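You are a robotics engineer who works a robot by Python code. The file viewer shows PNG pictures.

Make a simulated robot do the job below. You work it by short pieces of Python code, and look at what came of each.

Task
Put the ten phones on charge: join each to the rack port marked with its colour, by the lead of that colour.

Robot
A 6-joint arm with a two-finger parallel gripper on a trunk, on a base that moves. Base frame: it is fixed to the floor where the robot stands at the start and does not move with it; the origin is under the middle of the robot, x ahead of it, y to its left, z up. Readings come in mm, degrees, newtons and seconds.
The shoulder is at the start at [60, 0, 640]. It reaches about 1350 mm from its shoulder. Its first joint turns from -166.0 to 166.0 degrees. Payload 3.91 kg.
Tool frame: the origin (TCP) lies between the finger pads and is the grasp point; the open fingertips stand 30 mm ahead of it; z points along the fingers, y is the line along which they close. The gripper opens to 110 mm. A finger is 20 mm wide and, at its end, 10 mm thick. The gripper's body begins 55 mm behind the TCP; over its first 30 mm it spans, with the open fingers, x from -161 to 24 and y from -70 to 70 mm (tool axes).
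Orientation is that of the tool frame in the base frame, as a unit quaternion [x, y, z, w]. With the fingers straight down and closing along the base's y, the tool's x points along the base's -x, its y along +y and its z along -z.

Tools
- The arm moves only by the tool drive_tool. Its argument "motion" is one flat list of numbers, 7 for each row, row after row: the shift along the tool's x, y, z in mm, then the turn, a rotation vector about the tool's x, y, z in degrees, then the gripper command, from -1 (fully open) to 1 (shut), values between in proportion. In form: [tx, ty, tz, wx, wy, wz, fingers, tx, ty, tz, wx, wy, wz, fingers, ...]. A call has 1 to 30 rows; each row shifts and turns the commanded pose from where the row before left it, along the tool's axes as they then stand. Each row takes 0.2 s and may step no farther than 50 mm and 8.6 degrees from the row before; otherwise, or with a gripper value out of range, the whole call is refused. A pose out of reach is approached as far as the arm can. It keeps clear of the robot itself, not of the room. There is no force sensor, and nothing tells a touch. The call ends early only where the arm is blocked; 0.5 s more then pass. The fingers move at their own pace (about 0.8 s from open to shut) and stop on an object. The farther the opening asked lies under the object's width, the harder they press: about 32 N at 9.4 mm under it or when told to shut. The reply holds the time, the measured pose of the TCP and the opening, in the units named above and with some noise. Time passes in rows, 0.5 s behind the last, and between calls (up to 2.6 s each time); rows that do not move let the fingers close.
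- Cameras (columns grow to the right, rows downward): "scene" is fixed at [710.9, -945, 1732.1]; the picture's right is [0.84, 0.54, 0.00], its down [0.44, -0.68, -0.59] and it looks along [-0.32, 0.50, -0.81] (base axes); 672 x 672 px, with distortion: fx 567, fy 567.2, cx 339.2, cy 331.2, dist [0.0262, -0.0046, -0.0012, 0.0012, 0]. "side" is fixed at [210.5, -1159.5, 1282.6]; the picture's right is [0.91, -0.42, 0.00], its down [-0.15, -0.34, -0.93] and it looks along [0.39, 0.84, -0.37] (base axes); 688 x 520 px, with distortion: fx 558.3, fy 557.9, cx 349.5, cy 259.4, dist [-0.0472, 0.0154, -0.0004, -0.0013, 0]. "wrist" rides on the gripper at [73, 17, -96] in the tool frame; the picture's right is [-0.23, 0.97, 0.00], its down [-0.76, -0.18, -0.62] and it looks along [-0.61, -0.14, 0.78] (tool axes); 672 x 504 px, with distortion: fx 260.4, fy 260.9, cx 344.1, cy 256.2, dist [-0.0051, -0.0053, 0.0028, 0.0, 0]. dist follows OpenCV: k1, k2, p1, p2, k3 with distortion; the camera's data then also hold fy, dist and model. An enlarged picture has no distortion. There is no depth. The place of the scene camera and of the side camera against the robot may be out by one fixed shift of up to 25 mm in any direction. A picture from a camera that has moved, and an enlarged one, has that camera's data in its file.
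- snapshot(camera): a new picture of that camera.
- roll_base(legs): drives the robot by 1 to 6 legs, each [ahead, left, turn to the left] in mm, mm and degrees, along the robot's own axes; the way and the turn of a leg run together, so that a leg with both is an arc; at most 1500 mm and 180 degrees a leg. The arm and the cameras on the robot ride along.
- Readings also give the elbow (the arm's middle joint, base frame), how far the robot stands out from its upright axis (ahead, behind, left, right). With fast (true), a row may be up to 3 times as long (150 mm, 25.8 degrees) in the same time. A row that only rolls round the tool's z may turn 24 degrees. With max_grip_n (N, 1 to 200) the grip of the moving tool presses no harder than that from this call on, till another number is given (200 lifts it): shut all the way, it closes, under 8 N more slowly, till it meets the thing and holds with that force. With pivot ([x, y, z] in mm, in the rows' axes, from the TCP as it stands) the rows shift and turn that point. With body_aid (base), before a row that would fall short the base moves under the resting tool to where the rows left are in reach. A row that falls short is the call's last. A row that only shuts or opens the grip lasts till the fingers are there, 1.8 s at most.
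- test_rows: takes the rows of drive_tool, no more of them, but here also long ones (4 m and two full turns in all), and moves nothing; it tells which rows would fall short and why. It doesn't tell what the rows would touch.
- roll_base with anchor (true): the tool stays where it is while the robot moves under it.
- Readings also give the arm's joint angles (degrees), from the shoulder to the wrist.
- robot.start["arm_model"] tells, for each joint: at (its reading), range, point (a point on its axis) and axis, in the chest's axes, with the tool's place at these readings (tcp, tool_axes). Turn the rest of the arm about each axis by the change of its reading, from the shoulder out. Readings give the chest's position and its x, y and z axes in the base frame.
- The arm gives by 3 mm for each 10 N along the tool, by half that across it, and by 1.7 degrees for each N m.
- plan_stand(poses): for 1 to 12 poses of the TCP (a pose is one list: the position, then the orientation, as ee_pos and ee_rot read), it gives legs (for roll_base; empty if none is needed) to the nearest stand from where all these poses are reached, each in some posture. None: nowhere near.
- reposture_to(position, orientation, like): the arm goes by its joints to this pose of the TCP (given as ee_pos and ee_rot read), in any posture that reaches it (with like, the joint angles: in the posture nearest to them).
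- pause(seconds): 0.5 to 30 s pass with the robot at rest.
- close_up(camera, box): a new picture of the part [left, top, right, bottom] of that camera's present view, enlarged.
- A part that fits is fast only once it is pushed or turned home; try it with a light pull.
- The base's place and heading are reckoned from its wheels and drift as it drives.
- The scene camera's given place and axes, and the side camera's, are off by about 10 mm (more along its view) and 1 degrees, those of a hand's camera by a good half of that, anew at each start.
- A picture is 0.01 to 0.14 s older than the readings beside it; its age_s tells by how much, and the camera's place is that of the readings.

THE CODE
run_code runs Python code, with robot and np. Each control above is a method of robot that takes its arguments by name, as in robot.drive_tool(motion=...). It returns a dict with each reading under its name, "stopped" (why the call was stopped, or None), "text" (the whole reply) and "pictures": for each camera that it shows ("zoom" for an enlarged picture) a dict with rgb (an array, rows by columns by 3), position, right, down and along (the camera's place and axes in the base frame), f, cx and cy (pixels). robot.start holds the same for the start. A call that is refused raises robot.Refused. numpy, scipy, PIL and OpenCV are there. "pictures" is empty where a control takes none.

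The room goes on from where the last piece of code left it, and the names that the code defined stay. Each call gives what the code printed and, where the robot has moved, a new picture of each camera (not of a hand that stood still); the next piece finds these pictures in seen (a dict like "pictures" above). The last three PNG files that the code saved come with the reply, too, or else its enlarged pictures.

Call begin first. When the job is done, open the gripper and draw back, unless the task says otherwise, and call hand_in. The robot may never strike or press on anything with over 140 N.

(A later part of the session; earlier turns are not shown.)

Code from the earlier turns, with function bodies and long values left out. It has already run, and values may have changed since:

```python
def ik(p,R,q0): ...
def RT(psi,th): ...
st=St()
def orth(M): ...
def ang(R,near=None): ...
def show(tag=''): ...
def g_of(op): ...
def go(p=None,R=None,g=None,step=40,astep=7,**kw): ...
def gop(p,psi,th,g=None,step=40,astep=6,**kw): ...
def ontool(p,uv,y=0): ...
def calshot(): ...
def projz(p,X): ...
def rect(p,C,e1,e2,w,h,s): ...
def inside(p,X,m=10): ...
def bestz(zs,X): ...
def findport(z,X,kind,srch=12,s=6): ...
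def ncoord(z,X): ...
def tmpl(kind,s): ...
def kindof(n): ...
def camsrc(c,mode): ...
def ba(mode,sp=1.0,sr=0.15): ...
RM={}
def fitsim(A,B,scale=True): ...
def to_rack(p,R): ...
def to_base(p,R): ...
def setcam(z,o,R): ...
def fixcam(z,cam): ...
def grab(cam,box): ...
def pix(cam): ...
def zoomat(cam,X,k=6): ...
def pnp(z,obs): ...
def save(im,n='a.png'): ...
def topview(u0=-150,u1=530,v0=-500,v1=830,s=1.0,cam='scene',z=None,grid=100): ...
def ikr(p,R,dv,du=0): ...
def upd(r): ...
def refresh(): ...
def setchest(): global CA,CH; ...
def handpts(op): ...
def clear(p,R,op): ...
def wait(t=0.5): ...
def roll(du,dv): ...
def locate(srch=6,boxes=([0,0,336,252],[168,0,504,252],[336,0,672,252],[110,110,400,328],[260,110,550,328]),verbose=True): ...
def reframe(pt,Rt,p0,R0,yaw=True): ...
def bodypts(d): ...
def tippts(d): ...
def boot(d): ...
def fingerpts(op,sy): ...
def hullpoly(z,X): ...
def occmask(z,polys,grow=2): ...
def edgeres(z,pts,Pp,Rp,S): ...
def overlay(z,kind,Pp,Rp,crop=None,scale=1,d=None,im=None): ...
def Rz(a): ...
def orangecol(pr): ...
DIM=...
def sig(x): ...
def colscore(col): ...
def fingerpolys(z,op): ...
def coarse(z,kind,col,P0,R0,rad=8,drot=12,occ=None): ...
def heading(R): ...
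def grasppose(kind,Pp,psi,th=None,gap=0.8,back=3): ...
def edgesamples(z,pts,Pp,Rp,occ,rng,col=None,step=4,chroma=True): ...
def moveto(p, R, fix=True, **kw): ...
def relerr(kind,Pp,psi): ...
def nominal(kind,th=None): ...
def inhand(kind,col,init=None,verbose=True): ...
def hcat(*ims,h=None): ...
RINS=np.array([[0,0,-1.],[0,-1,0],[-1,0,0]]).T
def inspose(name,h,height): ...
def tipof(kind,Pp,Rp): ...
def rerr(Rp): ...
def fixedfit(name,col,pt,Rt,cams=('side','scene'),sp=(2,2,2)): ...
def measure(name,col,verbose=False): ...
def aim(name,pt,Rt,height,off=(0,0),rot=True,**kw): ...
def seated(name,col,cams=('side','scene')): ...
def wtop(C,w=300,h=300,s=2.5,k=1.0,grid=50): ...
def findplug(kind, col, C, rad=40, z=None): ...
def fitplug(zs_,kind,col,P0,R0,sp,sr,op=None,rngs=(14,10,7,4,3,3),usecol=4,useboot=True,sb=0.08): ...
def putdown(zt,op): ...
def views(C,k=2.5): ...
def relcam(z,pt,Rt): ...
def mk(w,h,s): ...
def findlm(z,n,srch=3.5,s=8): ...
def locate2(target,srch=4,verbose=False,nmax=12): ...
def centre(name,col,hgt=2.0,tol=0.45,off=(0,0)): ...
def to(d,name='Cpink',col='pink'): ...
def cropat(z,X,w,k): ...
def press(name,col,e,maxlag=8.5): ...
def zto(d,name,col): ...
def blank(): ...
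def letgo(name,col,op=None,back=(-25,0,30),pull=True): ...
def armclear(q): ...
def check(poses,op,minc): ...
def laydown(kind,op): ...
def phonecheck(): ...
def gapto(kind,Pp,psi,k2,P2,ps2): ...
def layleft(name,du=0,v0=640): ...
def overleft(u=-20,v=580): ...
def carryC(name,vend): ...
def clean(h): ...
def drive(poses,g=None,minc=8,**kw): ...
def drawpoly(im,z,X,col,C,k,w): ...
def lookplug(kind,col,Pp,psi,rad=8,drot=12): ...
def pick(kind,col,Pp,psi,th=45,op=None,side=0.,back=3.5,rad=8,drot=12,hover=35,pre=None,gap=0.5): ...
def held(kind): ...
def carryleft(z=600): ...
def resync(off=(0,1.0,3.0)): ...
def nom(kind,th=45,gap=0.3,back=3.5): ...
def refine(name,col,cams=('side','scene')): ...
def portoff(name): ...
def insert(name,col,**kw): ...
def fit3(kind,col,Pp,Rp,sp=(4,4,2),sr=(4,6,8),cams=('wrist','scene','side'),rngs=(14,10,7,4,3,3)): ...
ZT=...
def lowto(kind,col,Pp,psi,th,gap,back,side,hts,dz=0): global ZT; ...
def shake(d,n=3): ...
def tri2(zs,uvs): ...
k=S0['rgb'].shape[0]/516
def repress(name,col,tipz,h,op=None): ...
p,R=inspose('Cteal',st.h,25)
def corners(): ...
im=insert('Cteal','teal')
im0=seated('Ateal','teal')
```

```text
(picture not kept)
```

```python
blank()
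def seatedg(name,col,cams=('side','scene')):
    kind=name[0];d=DIM[kind];Pp=RM[name]+[0,0,d['L']/2+0.5];zs_=[zoomat(c,Pp,6) for c in cams];pt,Rt=locate2(name)
    for z in zs_: z['extra']=fingerpolys(dict(z,tp=pt,tR=Rt),st.op)[2:]
    P2,R2,info=fitplug(zs_,kind,col,Pp,RINS,np.array([3,.3,.3]),np.array([1,2,2]),None,rngs=(6,4,3,2,2),usecol=3)
    print('   plug itself',tipof(kind,P2,R2)-RM[name],'rot',rerr(R2),info['n'],info['med'])
    return np.hstack([overlay(z,kind,P2,R2,crop=160,scale=2.5) for z in zs_])
ims=[seatedg('Ateal','teal')]
for d in(-13,-16,-17.5):
    zto(d,'Ateal','teal');ims.append(seatedg('Ateal','teal'))
save(np.vstack([np.hstack(ims[:2]),np.hstack(ims[2:])]),'b.png');show()
```

```text
plug itself [-0.01 -0.03 -7.55] rot [ 0.19 -0.49  0.23] 102 0.21
cmd -13.0  wrist: tip [-0.02  0.17 -7.62] rot [-0.12 -0.22  0.07]
   plug itself [-0.04 -0.09 -7.48] rot [ 0.25 -1.21 -0.03] 101 0.21
cmd -16.0  wrist: tip [ 0.01  0.22 -9.06] rot [-0.21 -0.46  0.01]
   plug itself [ 0.05  0.28 -8.94] rot [ 0.74 -1.51 -0.01] 103 0.22
cmd -17.5  wrist: tip [ 0.02  0.24 -9.19] rot [-0.15 -0.78  0.1 ]
   plug itself [ 0.08  0.3  -9.  ] rot [ 0.94 -1.89  0.03] 107 0.26
 p [-23.49  74.96  32.59] ang [180.   -46.15  -0.02] op 14.7 q [ -30.7  -25.4    0.   133.8  -42.2   40.  -117.8] err [-0.92  0.19  4.26] stopped None
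at 992 s; pictures: scene, wrist, side, a.png, b.png
```

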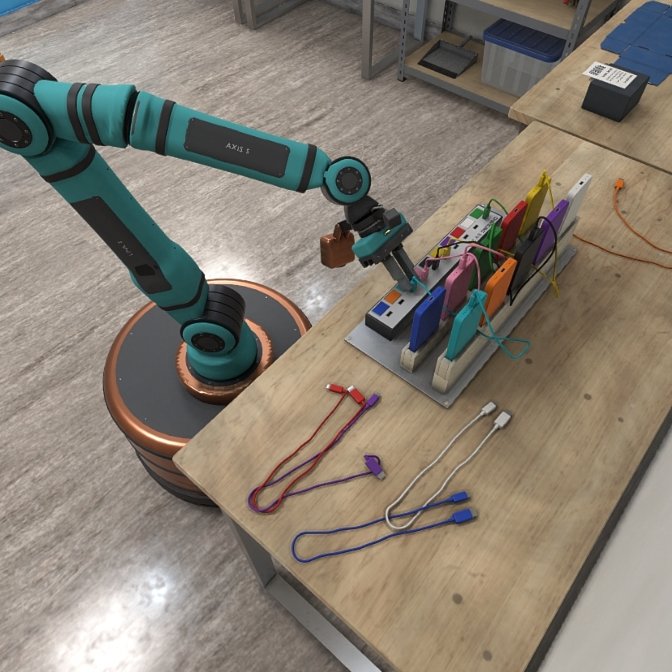

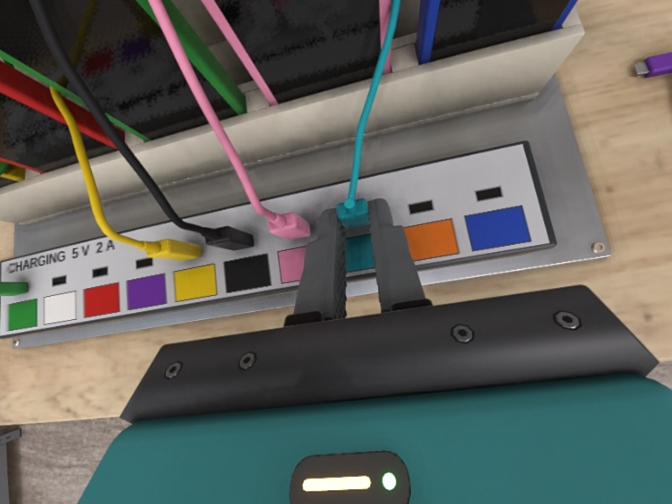

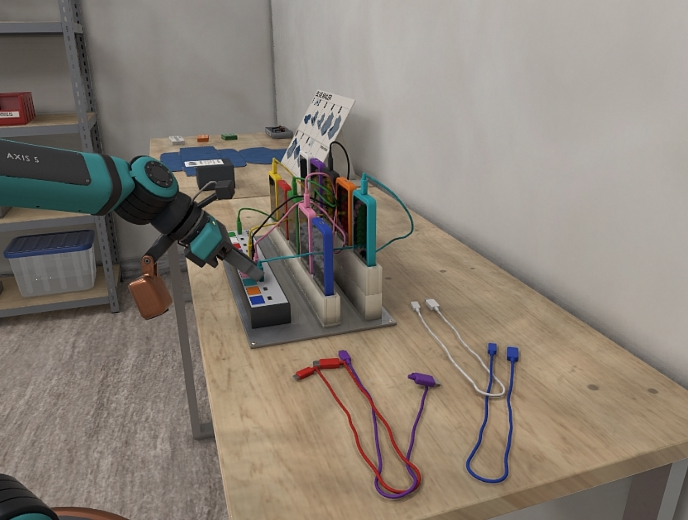

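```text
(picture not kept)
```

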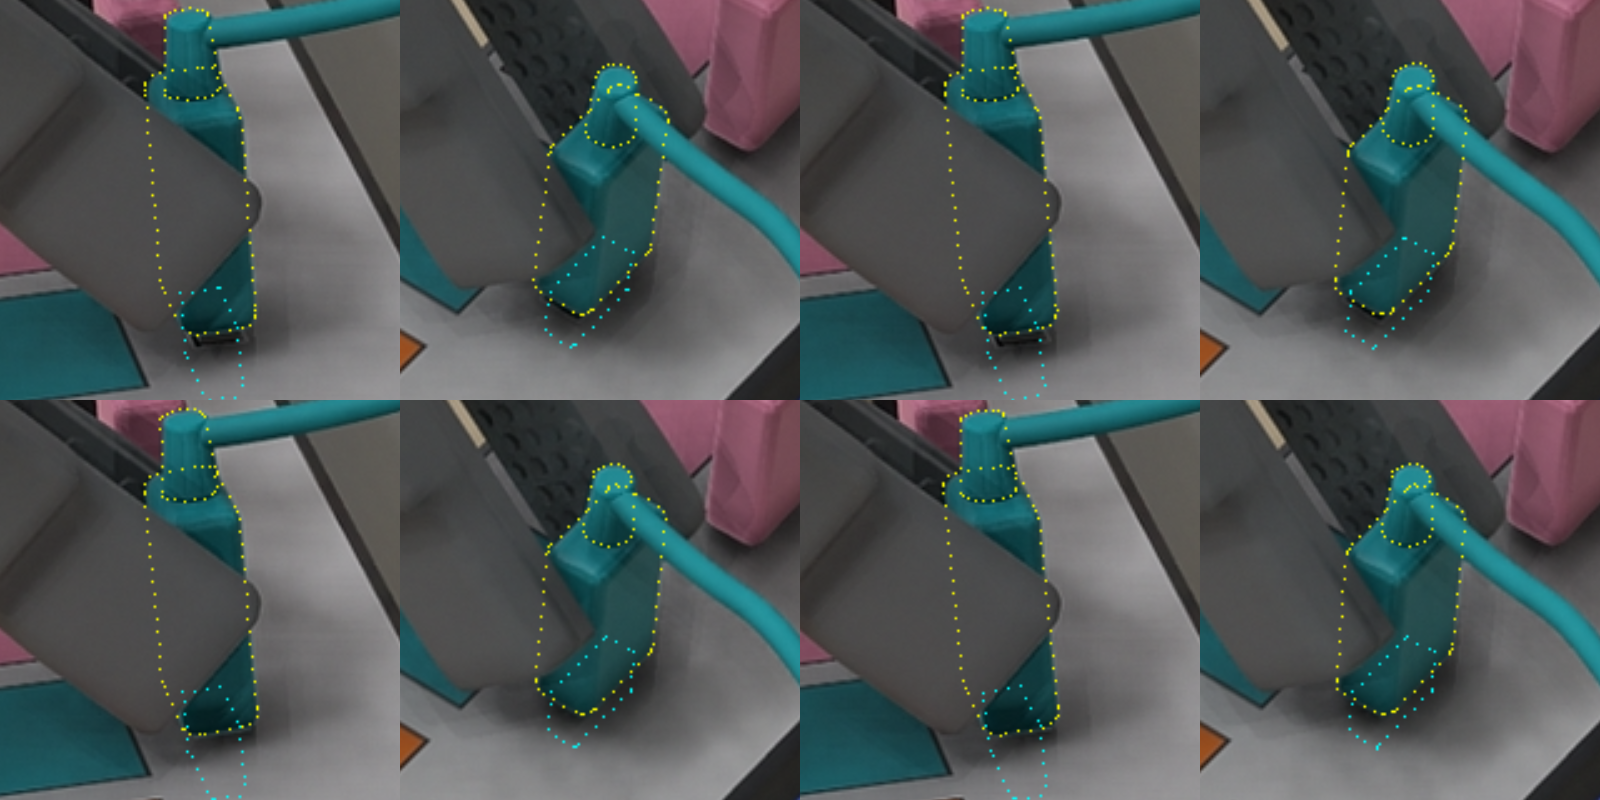

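```python
blank()
zto(-12.3,'Ateal','teal');print(st.p-st.cp)
go(g=g_of(23),minc=-18);wait()
go(st.cp+[-12,0,8],step=5,minc=-18);go(st.cp+[-25,0,30],step=15,minc=0);wait()
save(seated('Ateal','teal'),'b.png');print(st.used)
gop([-70,40,200],180,-30)
gop([-20,-200,200],45,0,astep=7)
gop([90,-270,130],0,-10,astep=7);wait()
save(wtop([80,-280],360,260,3,k=1.0),'top.png');show()
```

```text
cmd -12.3  wrist: tip [-0.01  0.27 -9.08] rot [-0.26 -0.33  0.06]
[-0.98 -1.14 -0.38]
seated? Ateal tip [ 0.01  0.6  -9.17] rot [ 1.18 -1.    0.46] 176 0.23
{'Cyellow', 'Apink', 'Cgreen', 'Cteal', 'Cpink', 'Agreen', 'Ayellow', 'Ateal', 'Cblack', 'Ablack'}
 p [  89.05 -270.45  126.96] ang [  0.25 -10.01   0.18] op 23.0 q [ 21.6  -2.3   0.   98.4  -2.5  93.4 -15.6] err [-0.95 -0.45 -3.04] stopped None
at 1007 s; pictures: scene, wrist, side, a.png, b.png, top.png
```

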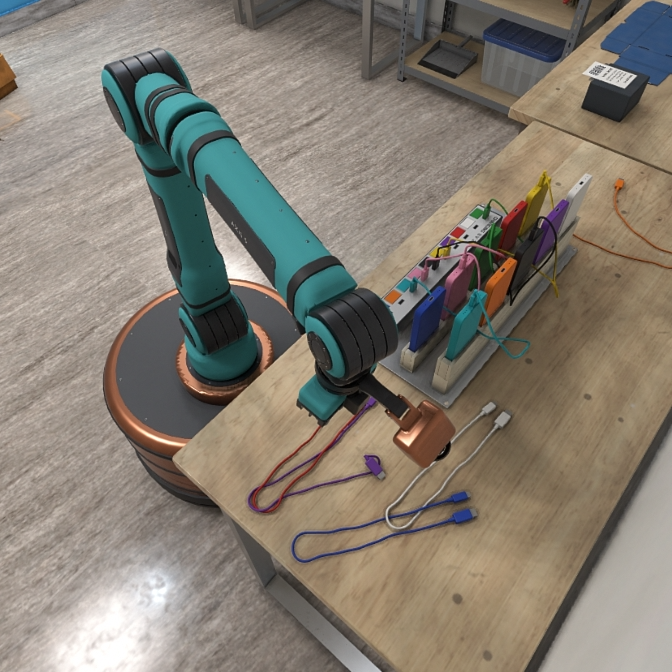

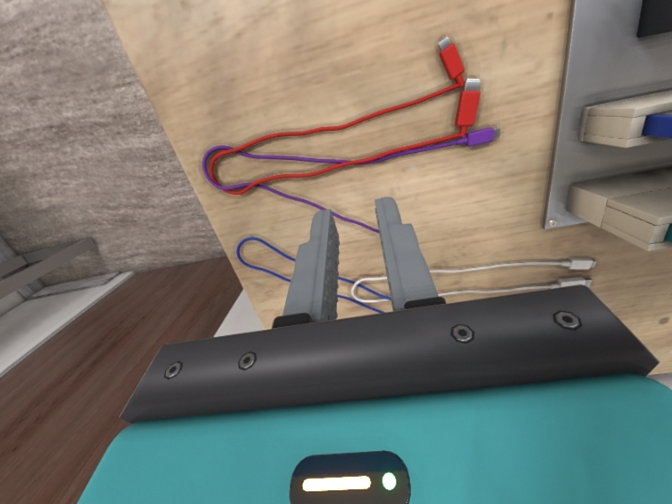

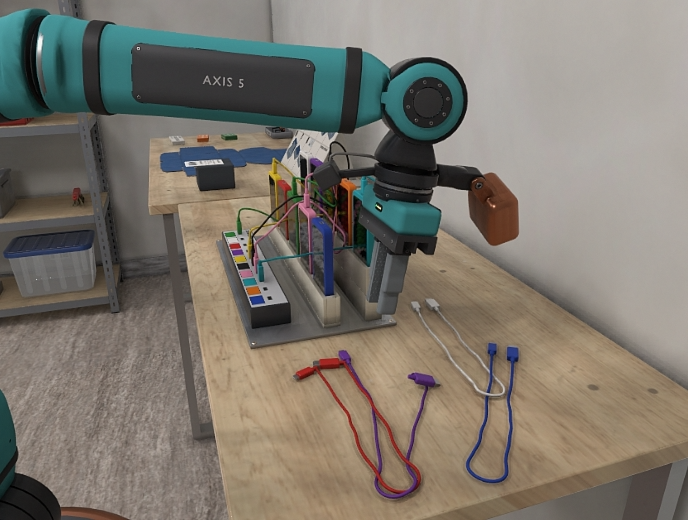

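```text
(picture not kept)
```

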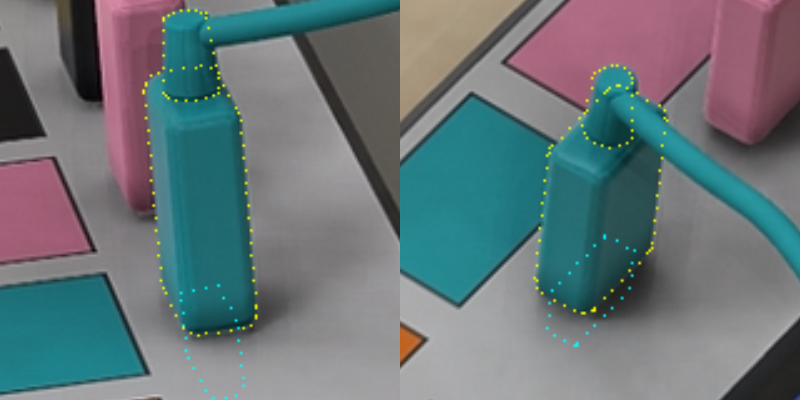

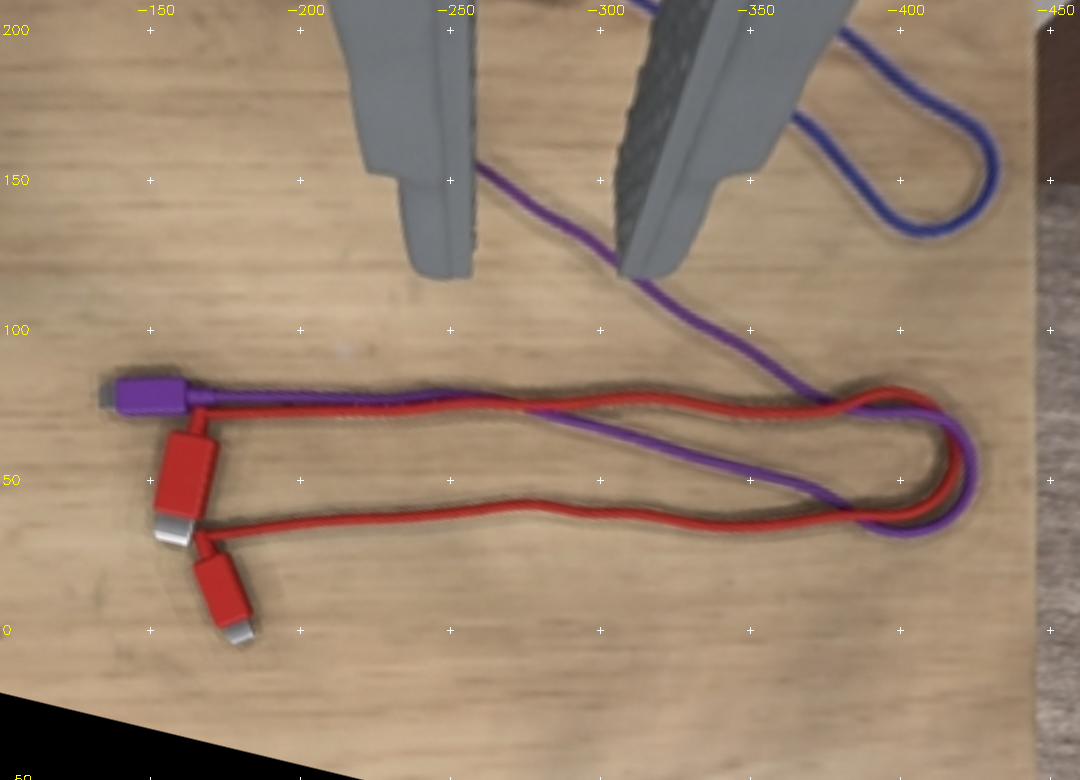

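```python
blank()
Pp,ps=findplug('A','red',[52,-162],20)
gop([60,-200,140],90,5,astep=7)
gop([55,-165,90],168,18,astep=7);wait()
Pp,ps,im0=lookplug('A','red',Pp,ps)
im=pick('A','red',Pp,ps,th=28,op=22,back=6)
corners()
save(np.hstack([im0,im]),'b.png');show()
```

```text
find A red [  52.  -162.   -37.7] 168 0.72
Traceback (most recent call last):
  File "code134", line 4, in <module>
    gop([55,-165,90],168,18,astep=7);wait()
    ~~~^^^^^^^^^^^^^^^^^^^^^^^^^^^^^
  File "code6", line 11, in gop
    r=drive(poses,g,**kw);st.psi=psi;return r
  File "code81", line 5, in drive
    check(poses,op,minc)
    ~~~~~^^^^^^^^^^^^^^^
  File "code51", line 16, in check
    if not ok or np.abs(q2-q).max()>45: raise RuntimeError('ik row %d %s %s'%(k,p,q2))
                                        ^^^^^^^^^^^^^^^^^^^^^^^^^^^^^^^^^^^^^^^^^^^^^^
RuntimeError: ik row 11 [  55. -165.   90.] [  12.77   -4.13    0.    105.09    1.78   96.92 -174.69]
at 1010 s; pictures: scene, wrist, side, a.png
```

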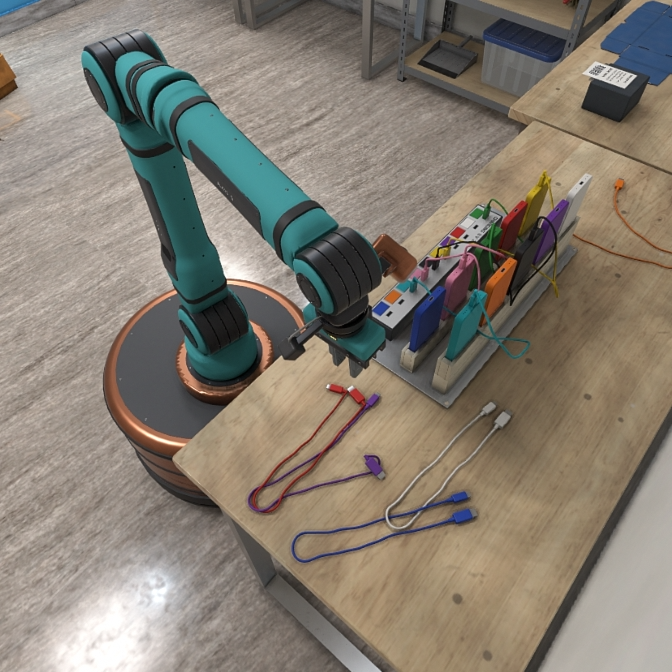

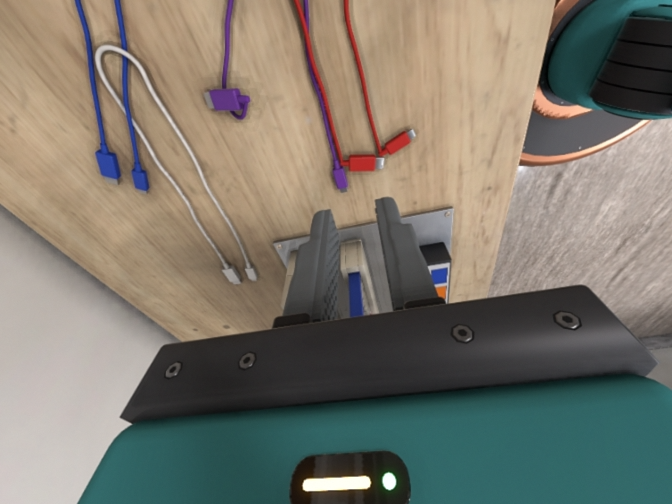

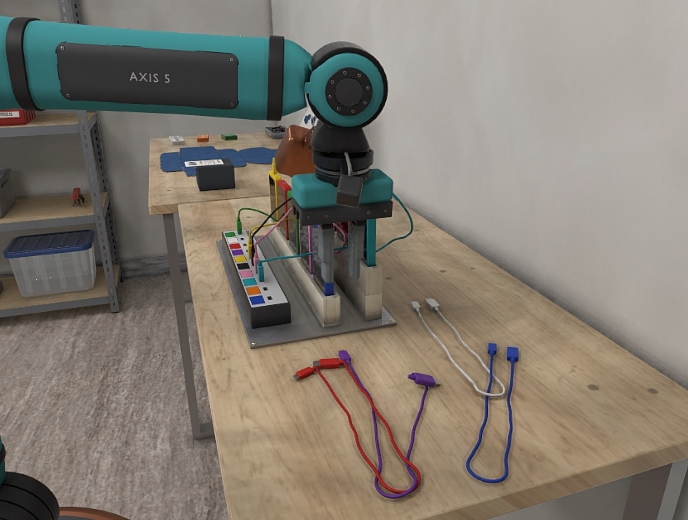

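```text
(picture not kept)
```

```python
blank()
print(robot.start['arm_model']['range'])
def testpose(p,R,dv,q0):
    r=ik(*to_base(np.array(p,float)-[0,dv,0],R),np.array(q0,float));return r[0].round(0),r[1]
p,R=grasppose('A',Pp,168,28,0.5,6)
for dv in(-150,-200,-250):
    print(dv,testpose(p,R,dv,[0,-4,0,105,0,96,-160]),testpose(*inspose('Ared',nom('A',28,0.5,6),0),dv,[-50,-20,0,120,-60,60,-90]),testpose([-30,620,560],RT(90,75),dv,[-50,0,0,60,30,60,-40]))
```

```text
[[-164.0, 164.0], [-84.0, 118.0], [0.0, 0.0], [2.0, 147.0], [-164.0, 164.0], [-115.0, 115.0], [-172.0, 172.0]]
-150 (array([  -2.,    2.,    0.,  111.,    9.,   94., -162.]), True) (array([-61.,   2.,   0., 115., -72.,  59., -73.]), True) (array([-54.,  38.,   0.,   9.,  33.,  61., -24.]), np.False_)
-200 (array([  -6.,    3.,    0.,  110.,   11.,   93., -157.]), True) (array([-63.,   6.,   0., 110., -71.,  61., -74.]), True) (array([-56.,  40.,   0.,   9.,  32.,  56., -24.]), np.False_)
-250 (array([ -11.,    4.,    0.,  108.,   13.,   92., -153.]), True) (array([-65.,  11.,   0., 105., -70.,  62., -74.]), True) (array([-57.,  42.,   0.,   9.,  30.,  52., -24.]), np.False_)
at 1010 s; pictures: a.png
```

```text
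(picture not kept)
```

```python
blank()
gop([40,-170,190],120,0,astep=7)
roll(0,-160);show()
gop([45,-200,150],150,5,astep=7)
gop([55,-165,90],168,18,astep=7);wait()
Pp,ps=findplug('A','red',[52,-162],20)
Pp,ps,im0=lookplug('A','red',Pp,ps)
im=pick('A','red',Pp,ps,th=28,op=22,back=6)
corners()
save(np.hstack([im0,im]),'b.png');show()
```

```text
t: 1013.4
ee_pos: [414.7, -704.3, 1078.4]
ee_rot: [0.838, -0.546, 0.001, 0.001]
opening: 23.0
joint angles: [12.4, -12.0, 0.0, 101.0, -0.1, 90.8, -126.3]
elbow: [-117.4, -585.1, 1230.7]
robot x, y, heading: [-105.2, -597.4, -0.1]
stands out: [581.0, 305.0, 305.0, 305.0]
chest position: [-42.7, -602.5, 639.5]
chest axes: [[1.0, -0.0011, -0.0019], [0.0011, 1.0, 0.0003], [0.0019, -0.0003, 1.0]]
 p [  40.02 -335.39  187.92] ang [120.    -0.23   0.08] op 23.0 q [  12.4  -12.     0.   101.    -0.2   90.8 -126.2] err [0. 0. 0.] stopped None
find A red [  51.5 -164.5  -37.7] 168 0.68
look A red [  50.73 -164.7   -37.97] psi 167.4 score 0.62 225 0.15 bias -0.14
look A red [  50.29 -162.89  -37.85] psi 167.3 score 0.48 141 0.26 bias -0.19
look A red [  51.75 -163.06  -37.68] psi 167.3 score 0.40 132 0.29 bias -0.26
look A red [  50.8  -162.76  -37.81] psi 167.8 score 0.00 124 0.35 bias -0.02
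  to go [ 1.6  -0.66 -1.9 ] give 1.5
  opening 15.0
  in hand [ 2.44 -0.07 -1.18] [-0.63 -0.49  0.49]
finger corners in plug frame [[9.0, -0.0, 6.8], [-8.7, -0.0, -2.5]]
 p [  62.03 -168.42    1.67] ang [167.29  27.9    0.24] op 15.0 q [  -3.2    1.6    0.   109.6   10.    94.8 -159.5] err [-1.09 -0.82 -0.78] stopped None
at 1025 s; pictures: scene, wrist, side, a.png, b.png
```

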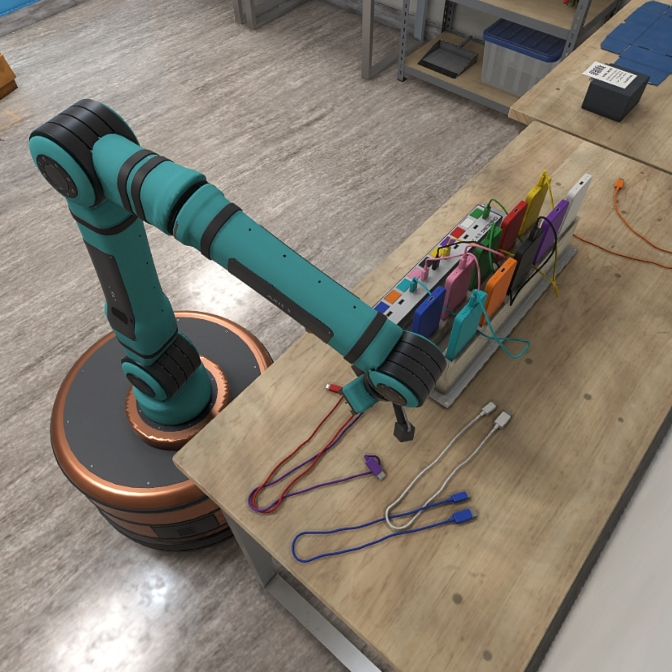

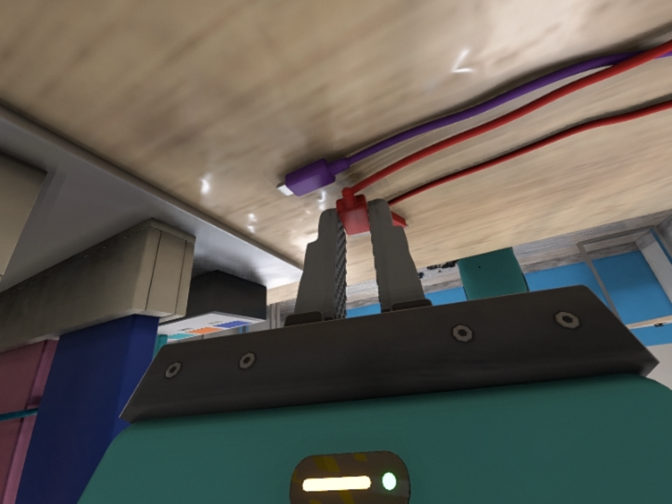

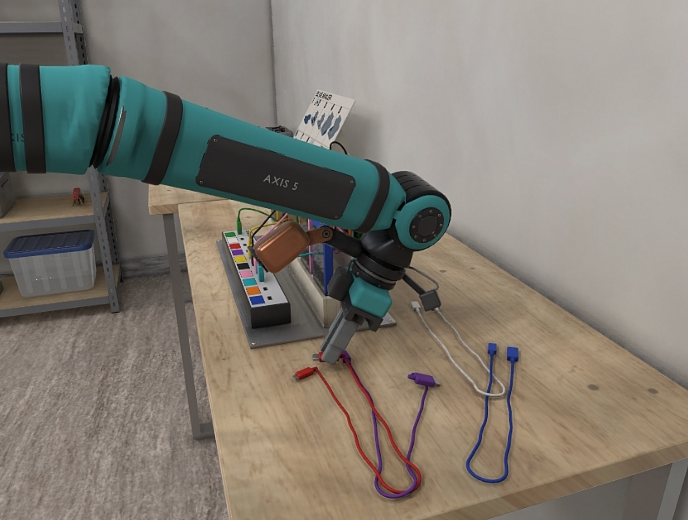

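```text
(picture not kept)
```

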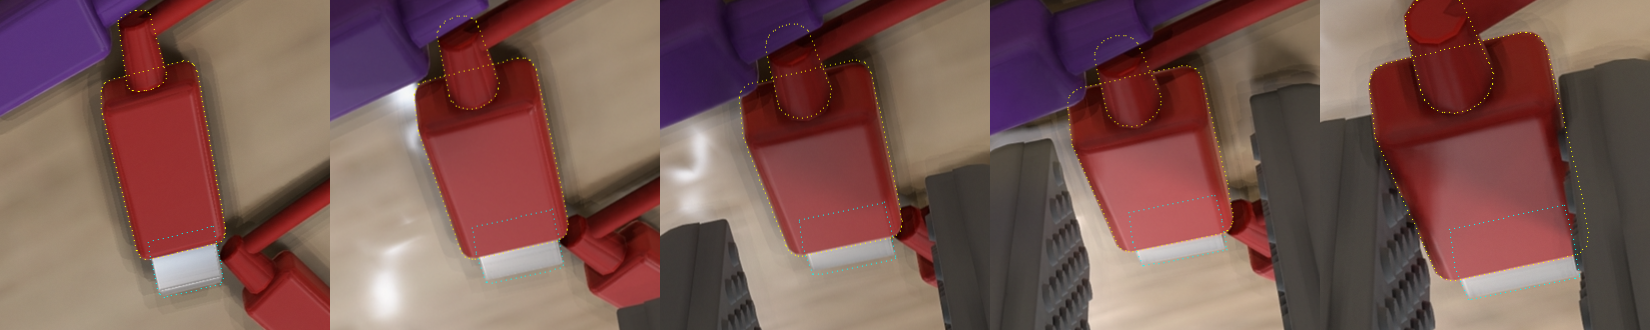

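```python
blank()
gop([70,-200,40],155,22,step=10)
gop([85,-270,100],125,22,step=12)
gop([100,-370,200],80,30,step=12);wait();held('A')
a=views(np.array([80,-330,0.]),3)
gop([110,-385,330],40,45,step=10);wait();held('A')
b=views(np.array([80,-330,30.]),3)
gop([100,-370,450],20,55,step=10);wait();held('A')
save(np.vstack([a,b,views(np.array([80,-330,50.]),3)]),'b.png');show()
```

```text
p [  99.36 -368.22  450.95] ang [20.06 55.09  0.05] op 14.8 q [ 27.4 -14.4   0.   84.1  35.9  67.7 -42. ] err [-0.64  1.78  0.95] stopped None
at 1041 s; pictures: scene, wrist, side, a.png, b.png
```

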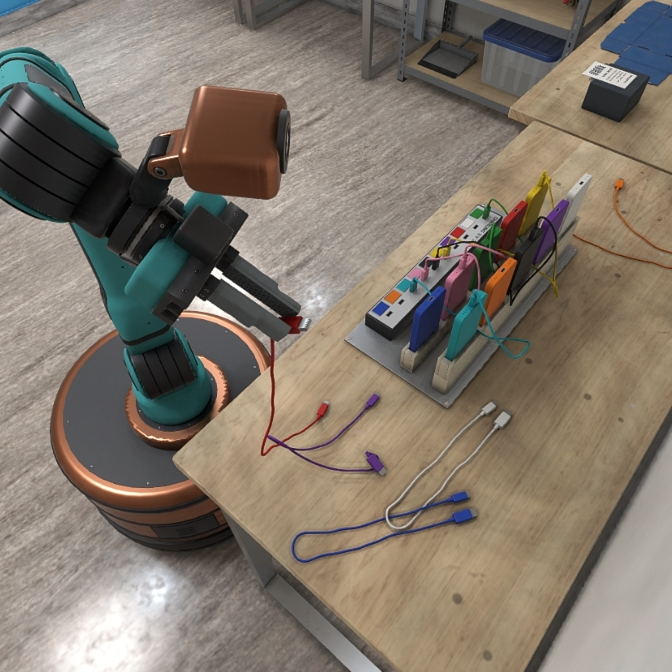

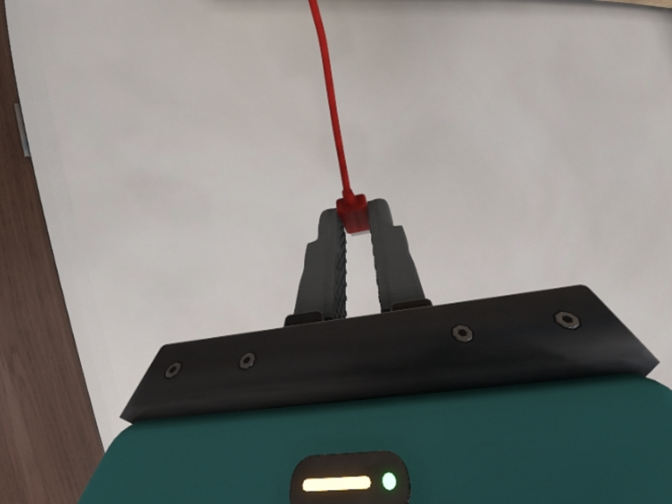

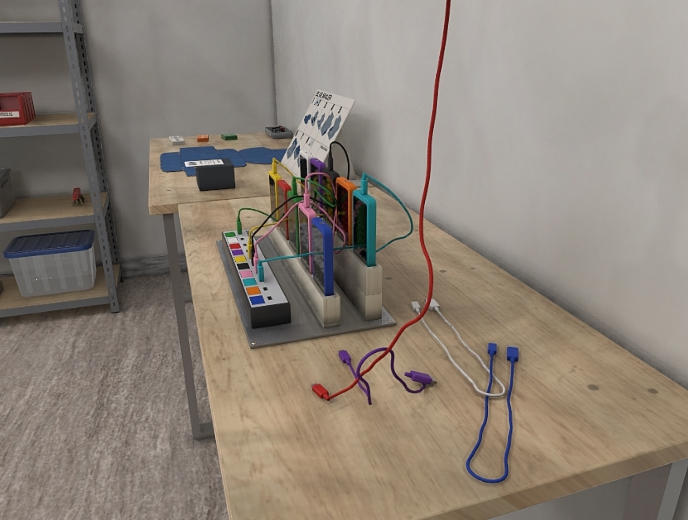

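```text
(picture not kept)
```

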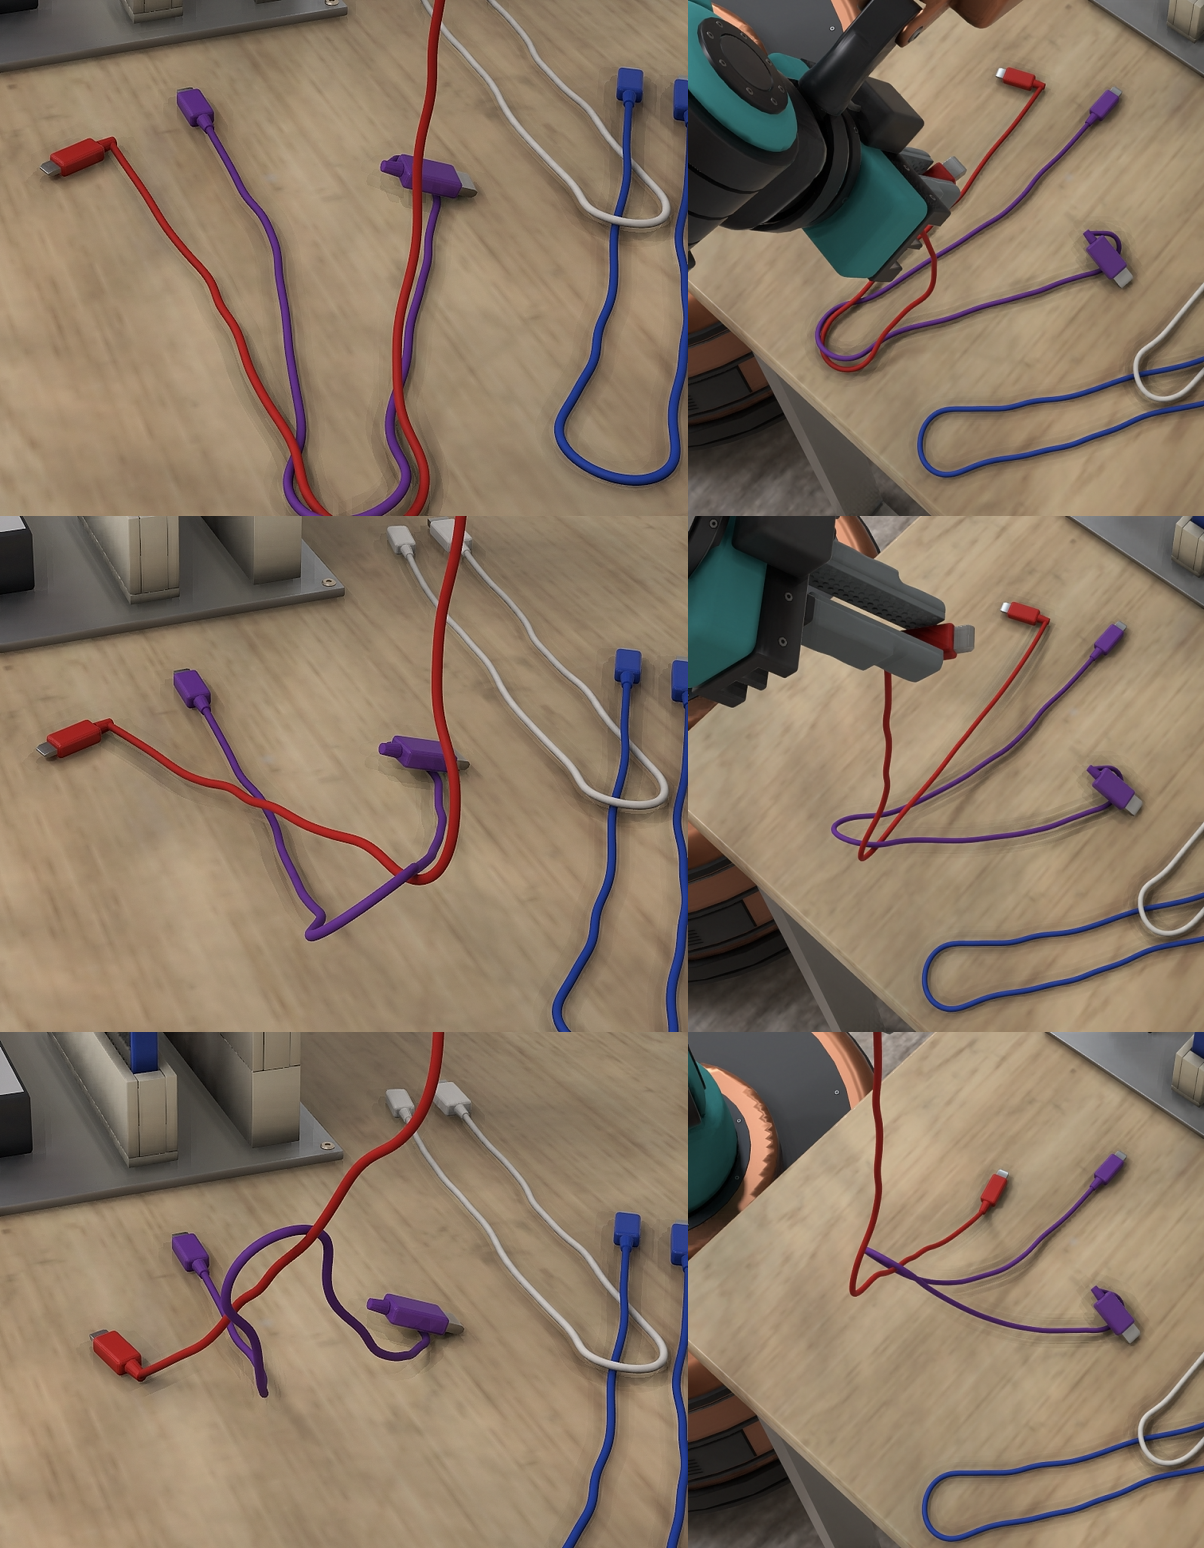

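```python
blank()
gop([100,-350,500],20,58,step=8);shake([0,0,-15],2);wait();held('A')
a=views(np.array([80,-310,40.]),3.5)
gop([95,-335,560],20,60,step=8);shake([0,0,-18],2);wait();held('A')
b=views(np.array([80,-310,40.]),3.5)
gop([95,-335,605],20,62,step=8);wait();held('A')
save(np.vstack([a,b,views(np.array([80,-310,50.]),3.5)]),'b.png');show()
```

```text
p [  94.39 -333.53  605.5 ] ang [19.91 61.81  0.11] op 14.8 q [ 23.8  -8.9   0.   62.6  34.2  73.5 -30.7] err [-0.61  1.47  0.5 ] stopped None
at 1053 s; pictures: scene, wrist, side, a.png, b.png
```

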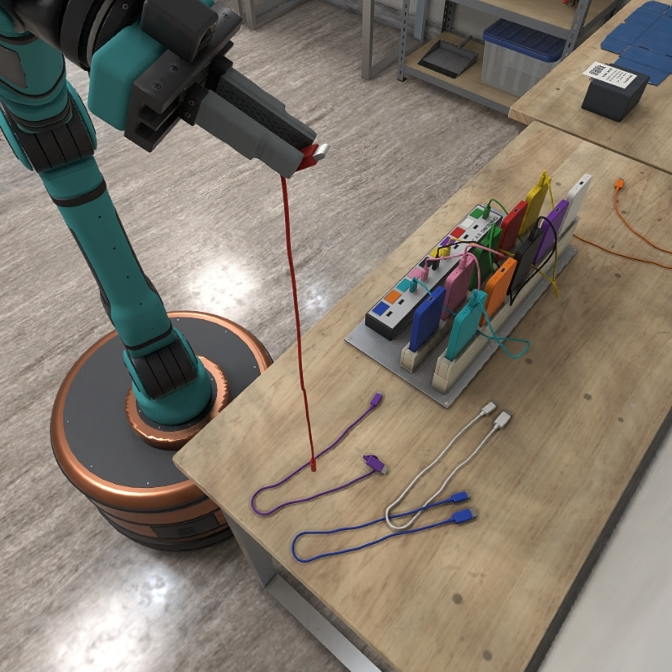

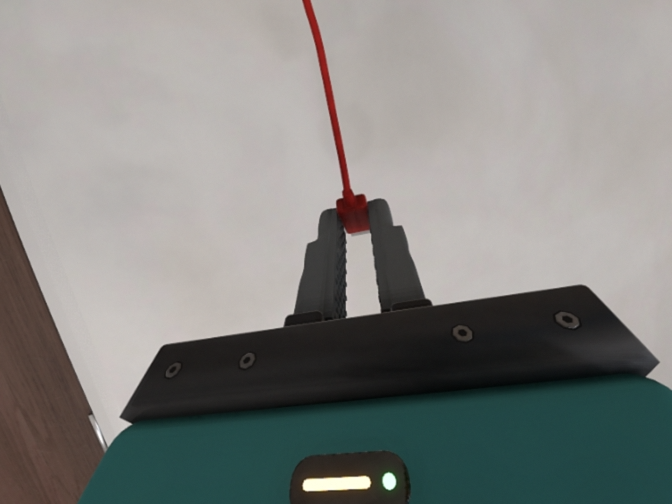

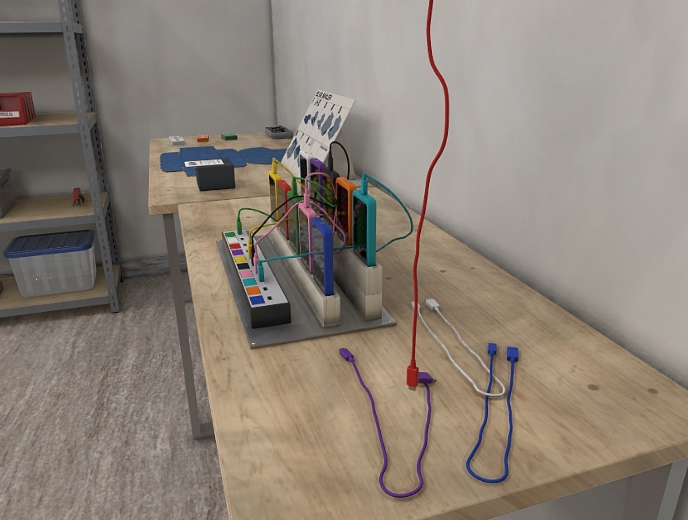

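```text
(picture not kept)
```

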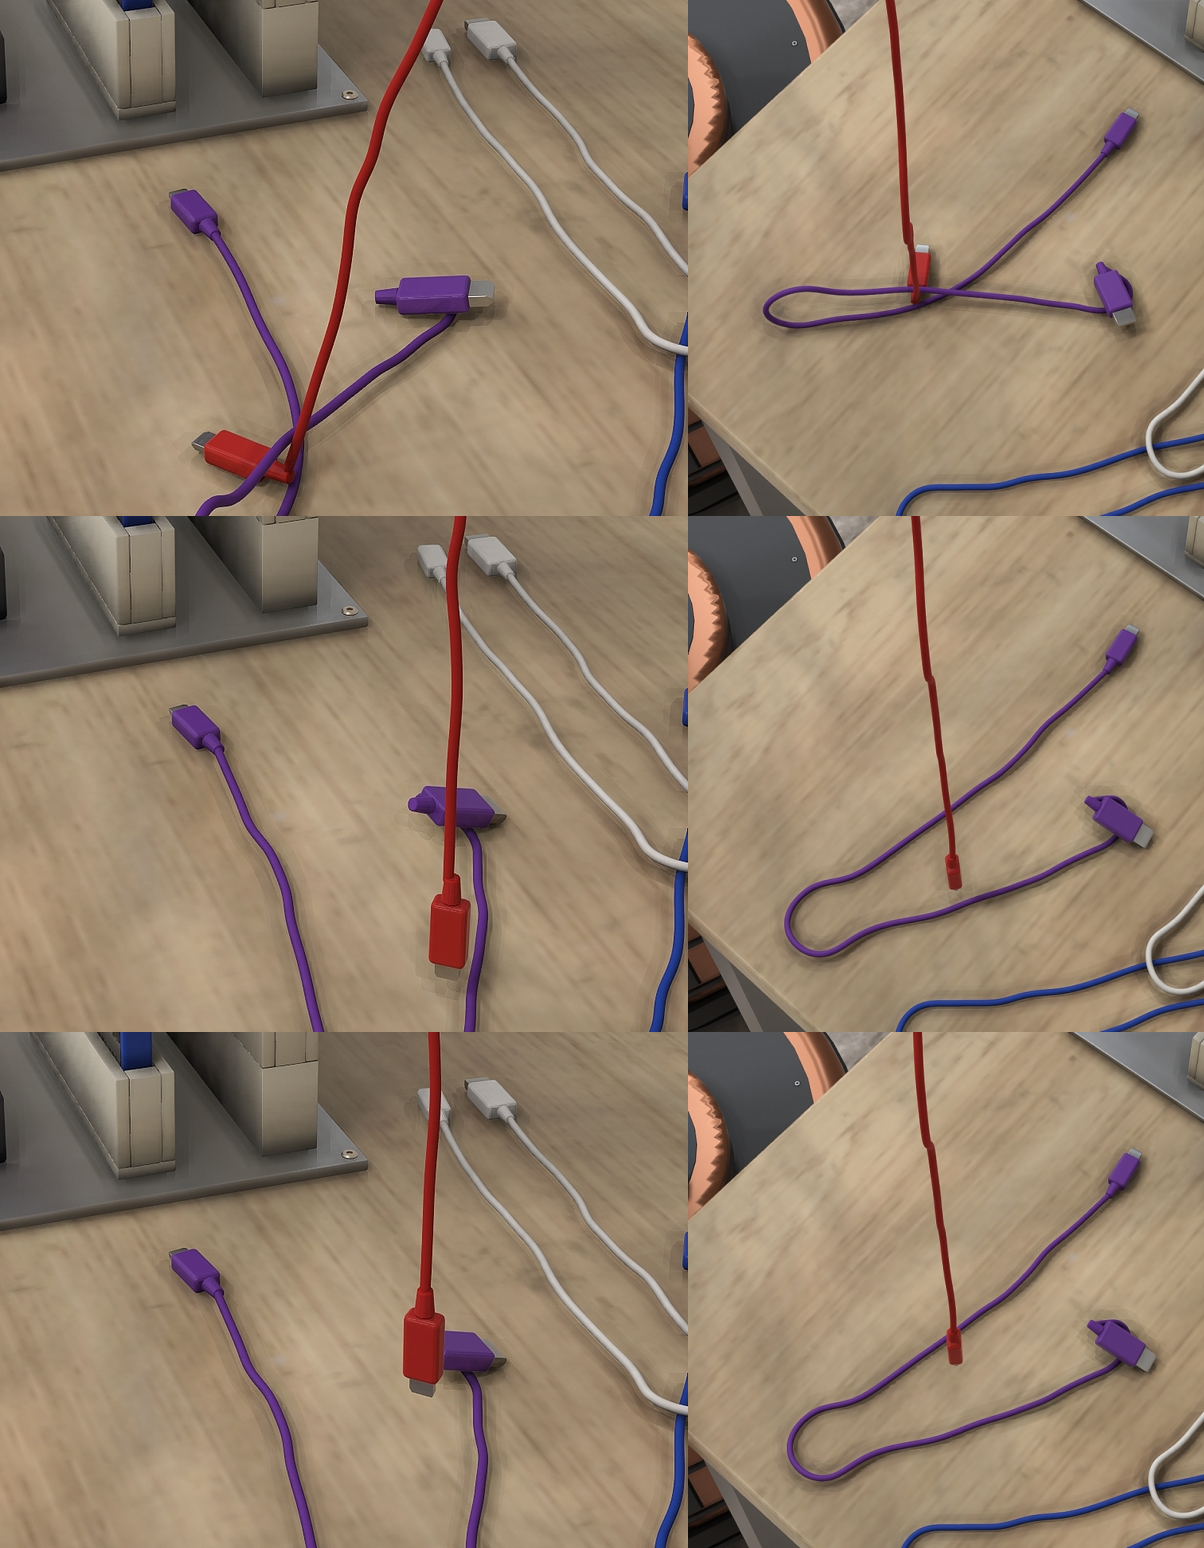

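```python
blank()
gop([0,-340,605],20,60,step=12)
roll(0,160);wait(1);held('A')
carryleft()
B=st.p+st.R@(st.h[0]+st.h[1]@np.array([-22,0,0]));print(B)
S0=zoomat('scene',np.array([B[0],B[1],0.]),6);D0=zoomat('side',np.array([B[0],B[1],0.]),6)
save(hcat(D0['rgb'],S0['rgb']),'b.png');show()
```

```text
t: 1057.2
ee_pos: [391.9, -542.2, 1494.9]
ee_rot: [-0.103, 0.86, 0.06, 0.496]
opening: 14.8
joint angles: [30.2, -15.8, 0.0, 67.4, 37.8, 79.8, -33.6]
elbow: [-128.7, -383.2, 1224.1]
robot x, y, heading: [-88.2, -441.3, 0.0]
stands out: [513.0, 305.0, 305.0, 305.0]
chest position: [-26.2, -442.9, 641.2]
chest axes: [[1.0, -0.002, -0.0013], [0.002, 1.0, 0.0], [0.0012, 0.0, 1.0]]
[-29.8  633.5  533.67]
 p [-29.85 618.69 559.66] ang [89.7  73.29 -0.02] op 14.8 q [-48.   17.7   0.   41.1  40.8  58.8 -35.9] err [ 0.15 -1.31 -0.34] stopped None
at 1076 s; pictures: scene, wrist, side, a.png, b.png
```

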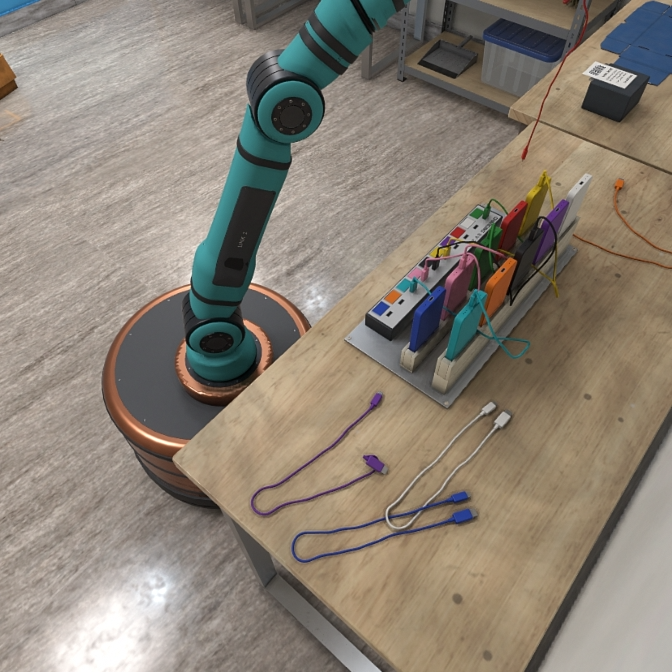

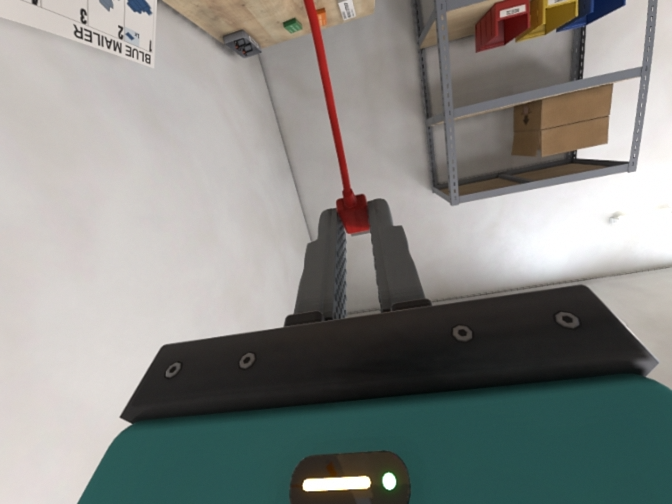

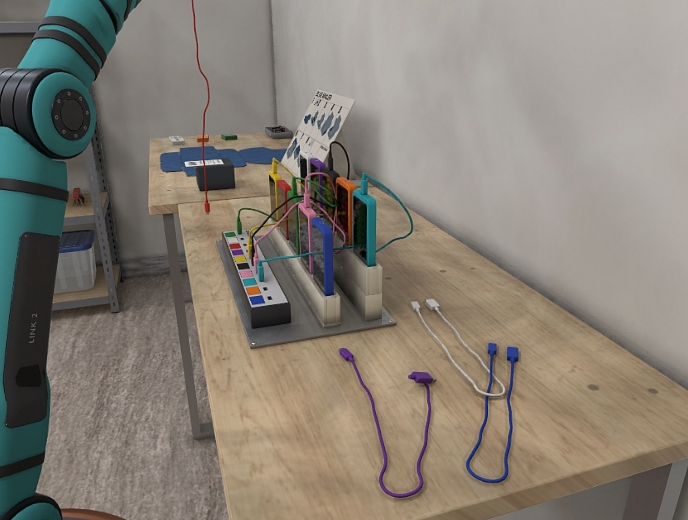

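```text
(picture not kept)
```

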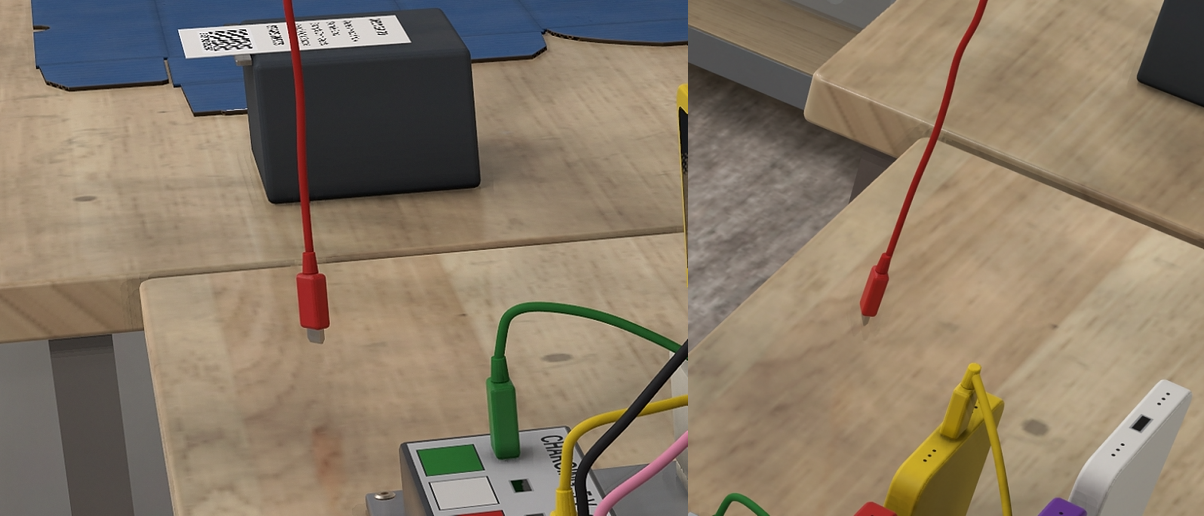

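```python
blank()
T=tri2([D0,S0],[(316,342),((864-688)*k,324*k)]);print(T,T[2]-ZT)
zt=560-(T[2]-ZT);d=st.th-45
def layleft2(name,zt,u=-20,v0=640):
    d=st.th-45;th0=ang(st.cR,near=st.psi)[1]
    gop([u,v0,zt+8],90,th0,step=8);wait(1.5)
    gop([u,v0-8,zt-5],90,th0,step=4)
    gop([u,v0-85,zt-38],90,th0-5,step=8);wait()
    a=views(np.array([u,v0,-10.]),6)
    gop([u,v0-160,360],90,45+d,step=15)
    vp=RM[name][1]
    gop([-25,max(vp+30,v0-260),230],130,5+d,step=15,astep=5)
    gop([-55,vp+max(0,(300-vp)*.5),160],180,-45+d,step=15,astep=5);wait();held('A')
    return a
a=layleft2('Ared',zt)
pt,Rt=locate2('Ared',srch=10,verbose=True)
save(np.vstack([a,views(np.array([0,450,20.]),3.5)]),'b.png');show()
```

```text
[-47.52 591.01 -24.64] 17.56061173728497
  marks ['Syellow', 'Sblack', 'Cred', 'Dred1', 'Dred-1', 'Spink', 'Dyellow-1', 'Dgreen1', 'Dyellow1', 'Steal', 'Dpink1', 'Aorange'] e [0.57 0.95 1.7  1.18 0.86 0.37 1.89 0.37 1.4  0.88 0.89 1.85] dp [-3.54  2.37  0.45] dr [-0.04  0.06 -0.06]
 p [-54.7  281.79 158.42] ang [179.9  -61.99  -0.07] op 14.8 q [-58.7 -13.9   0.  117.  -65.2  61.8 -89.4] err [ 0.3  -1.21 -1.58] stopped None
at 1097 s; pictures: scene, wrist, side, a.png, b.png
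```

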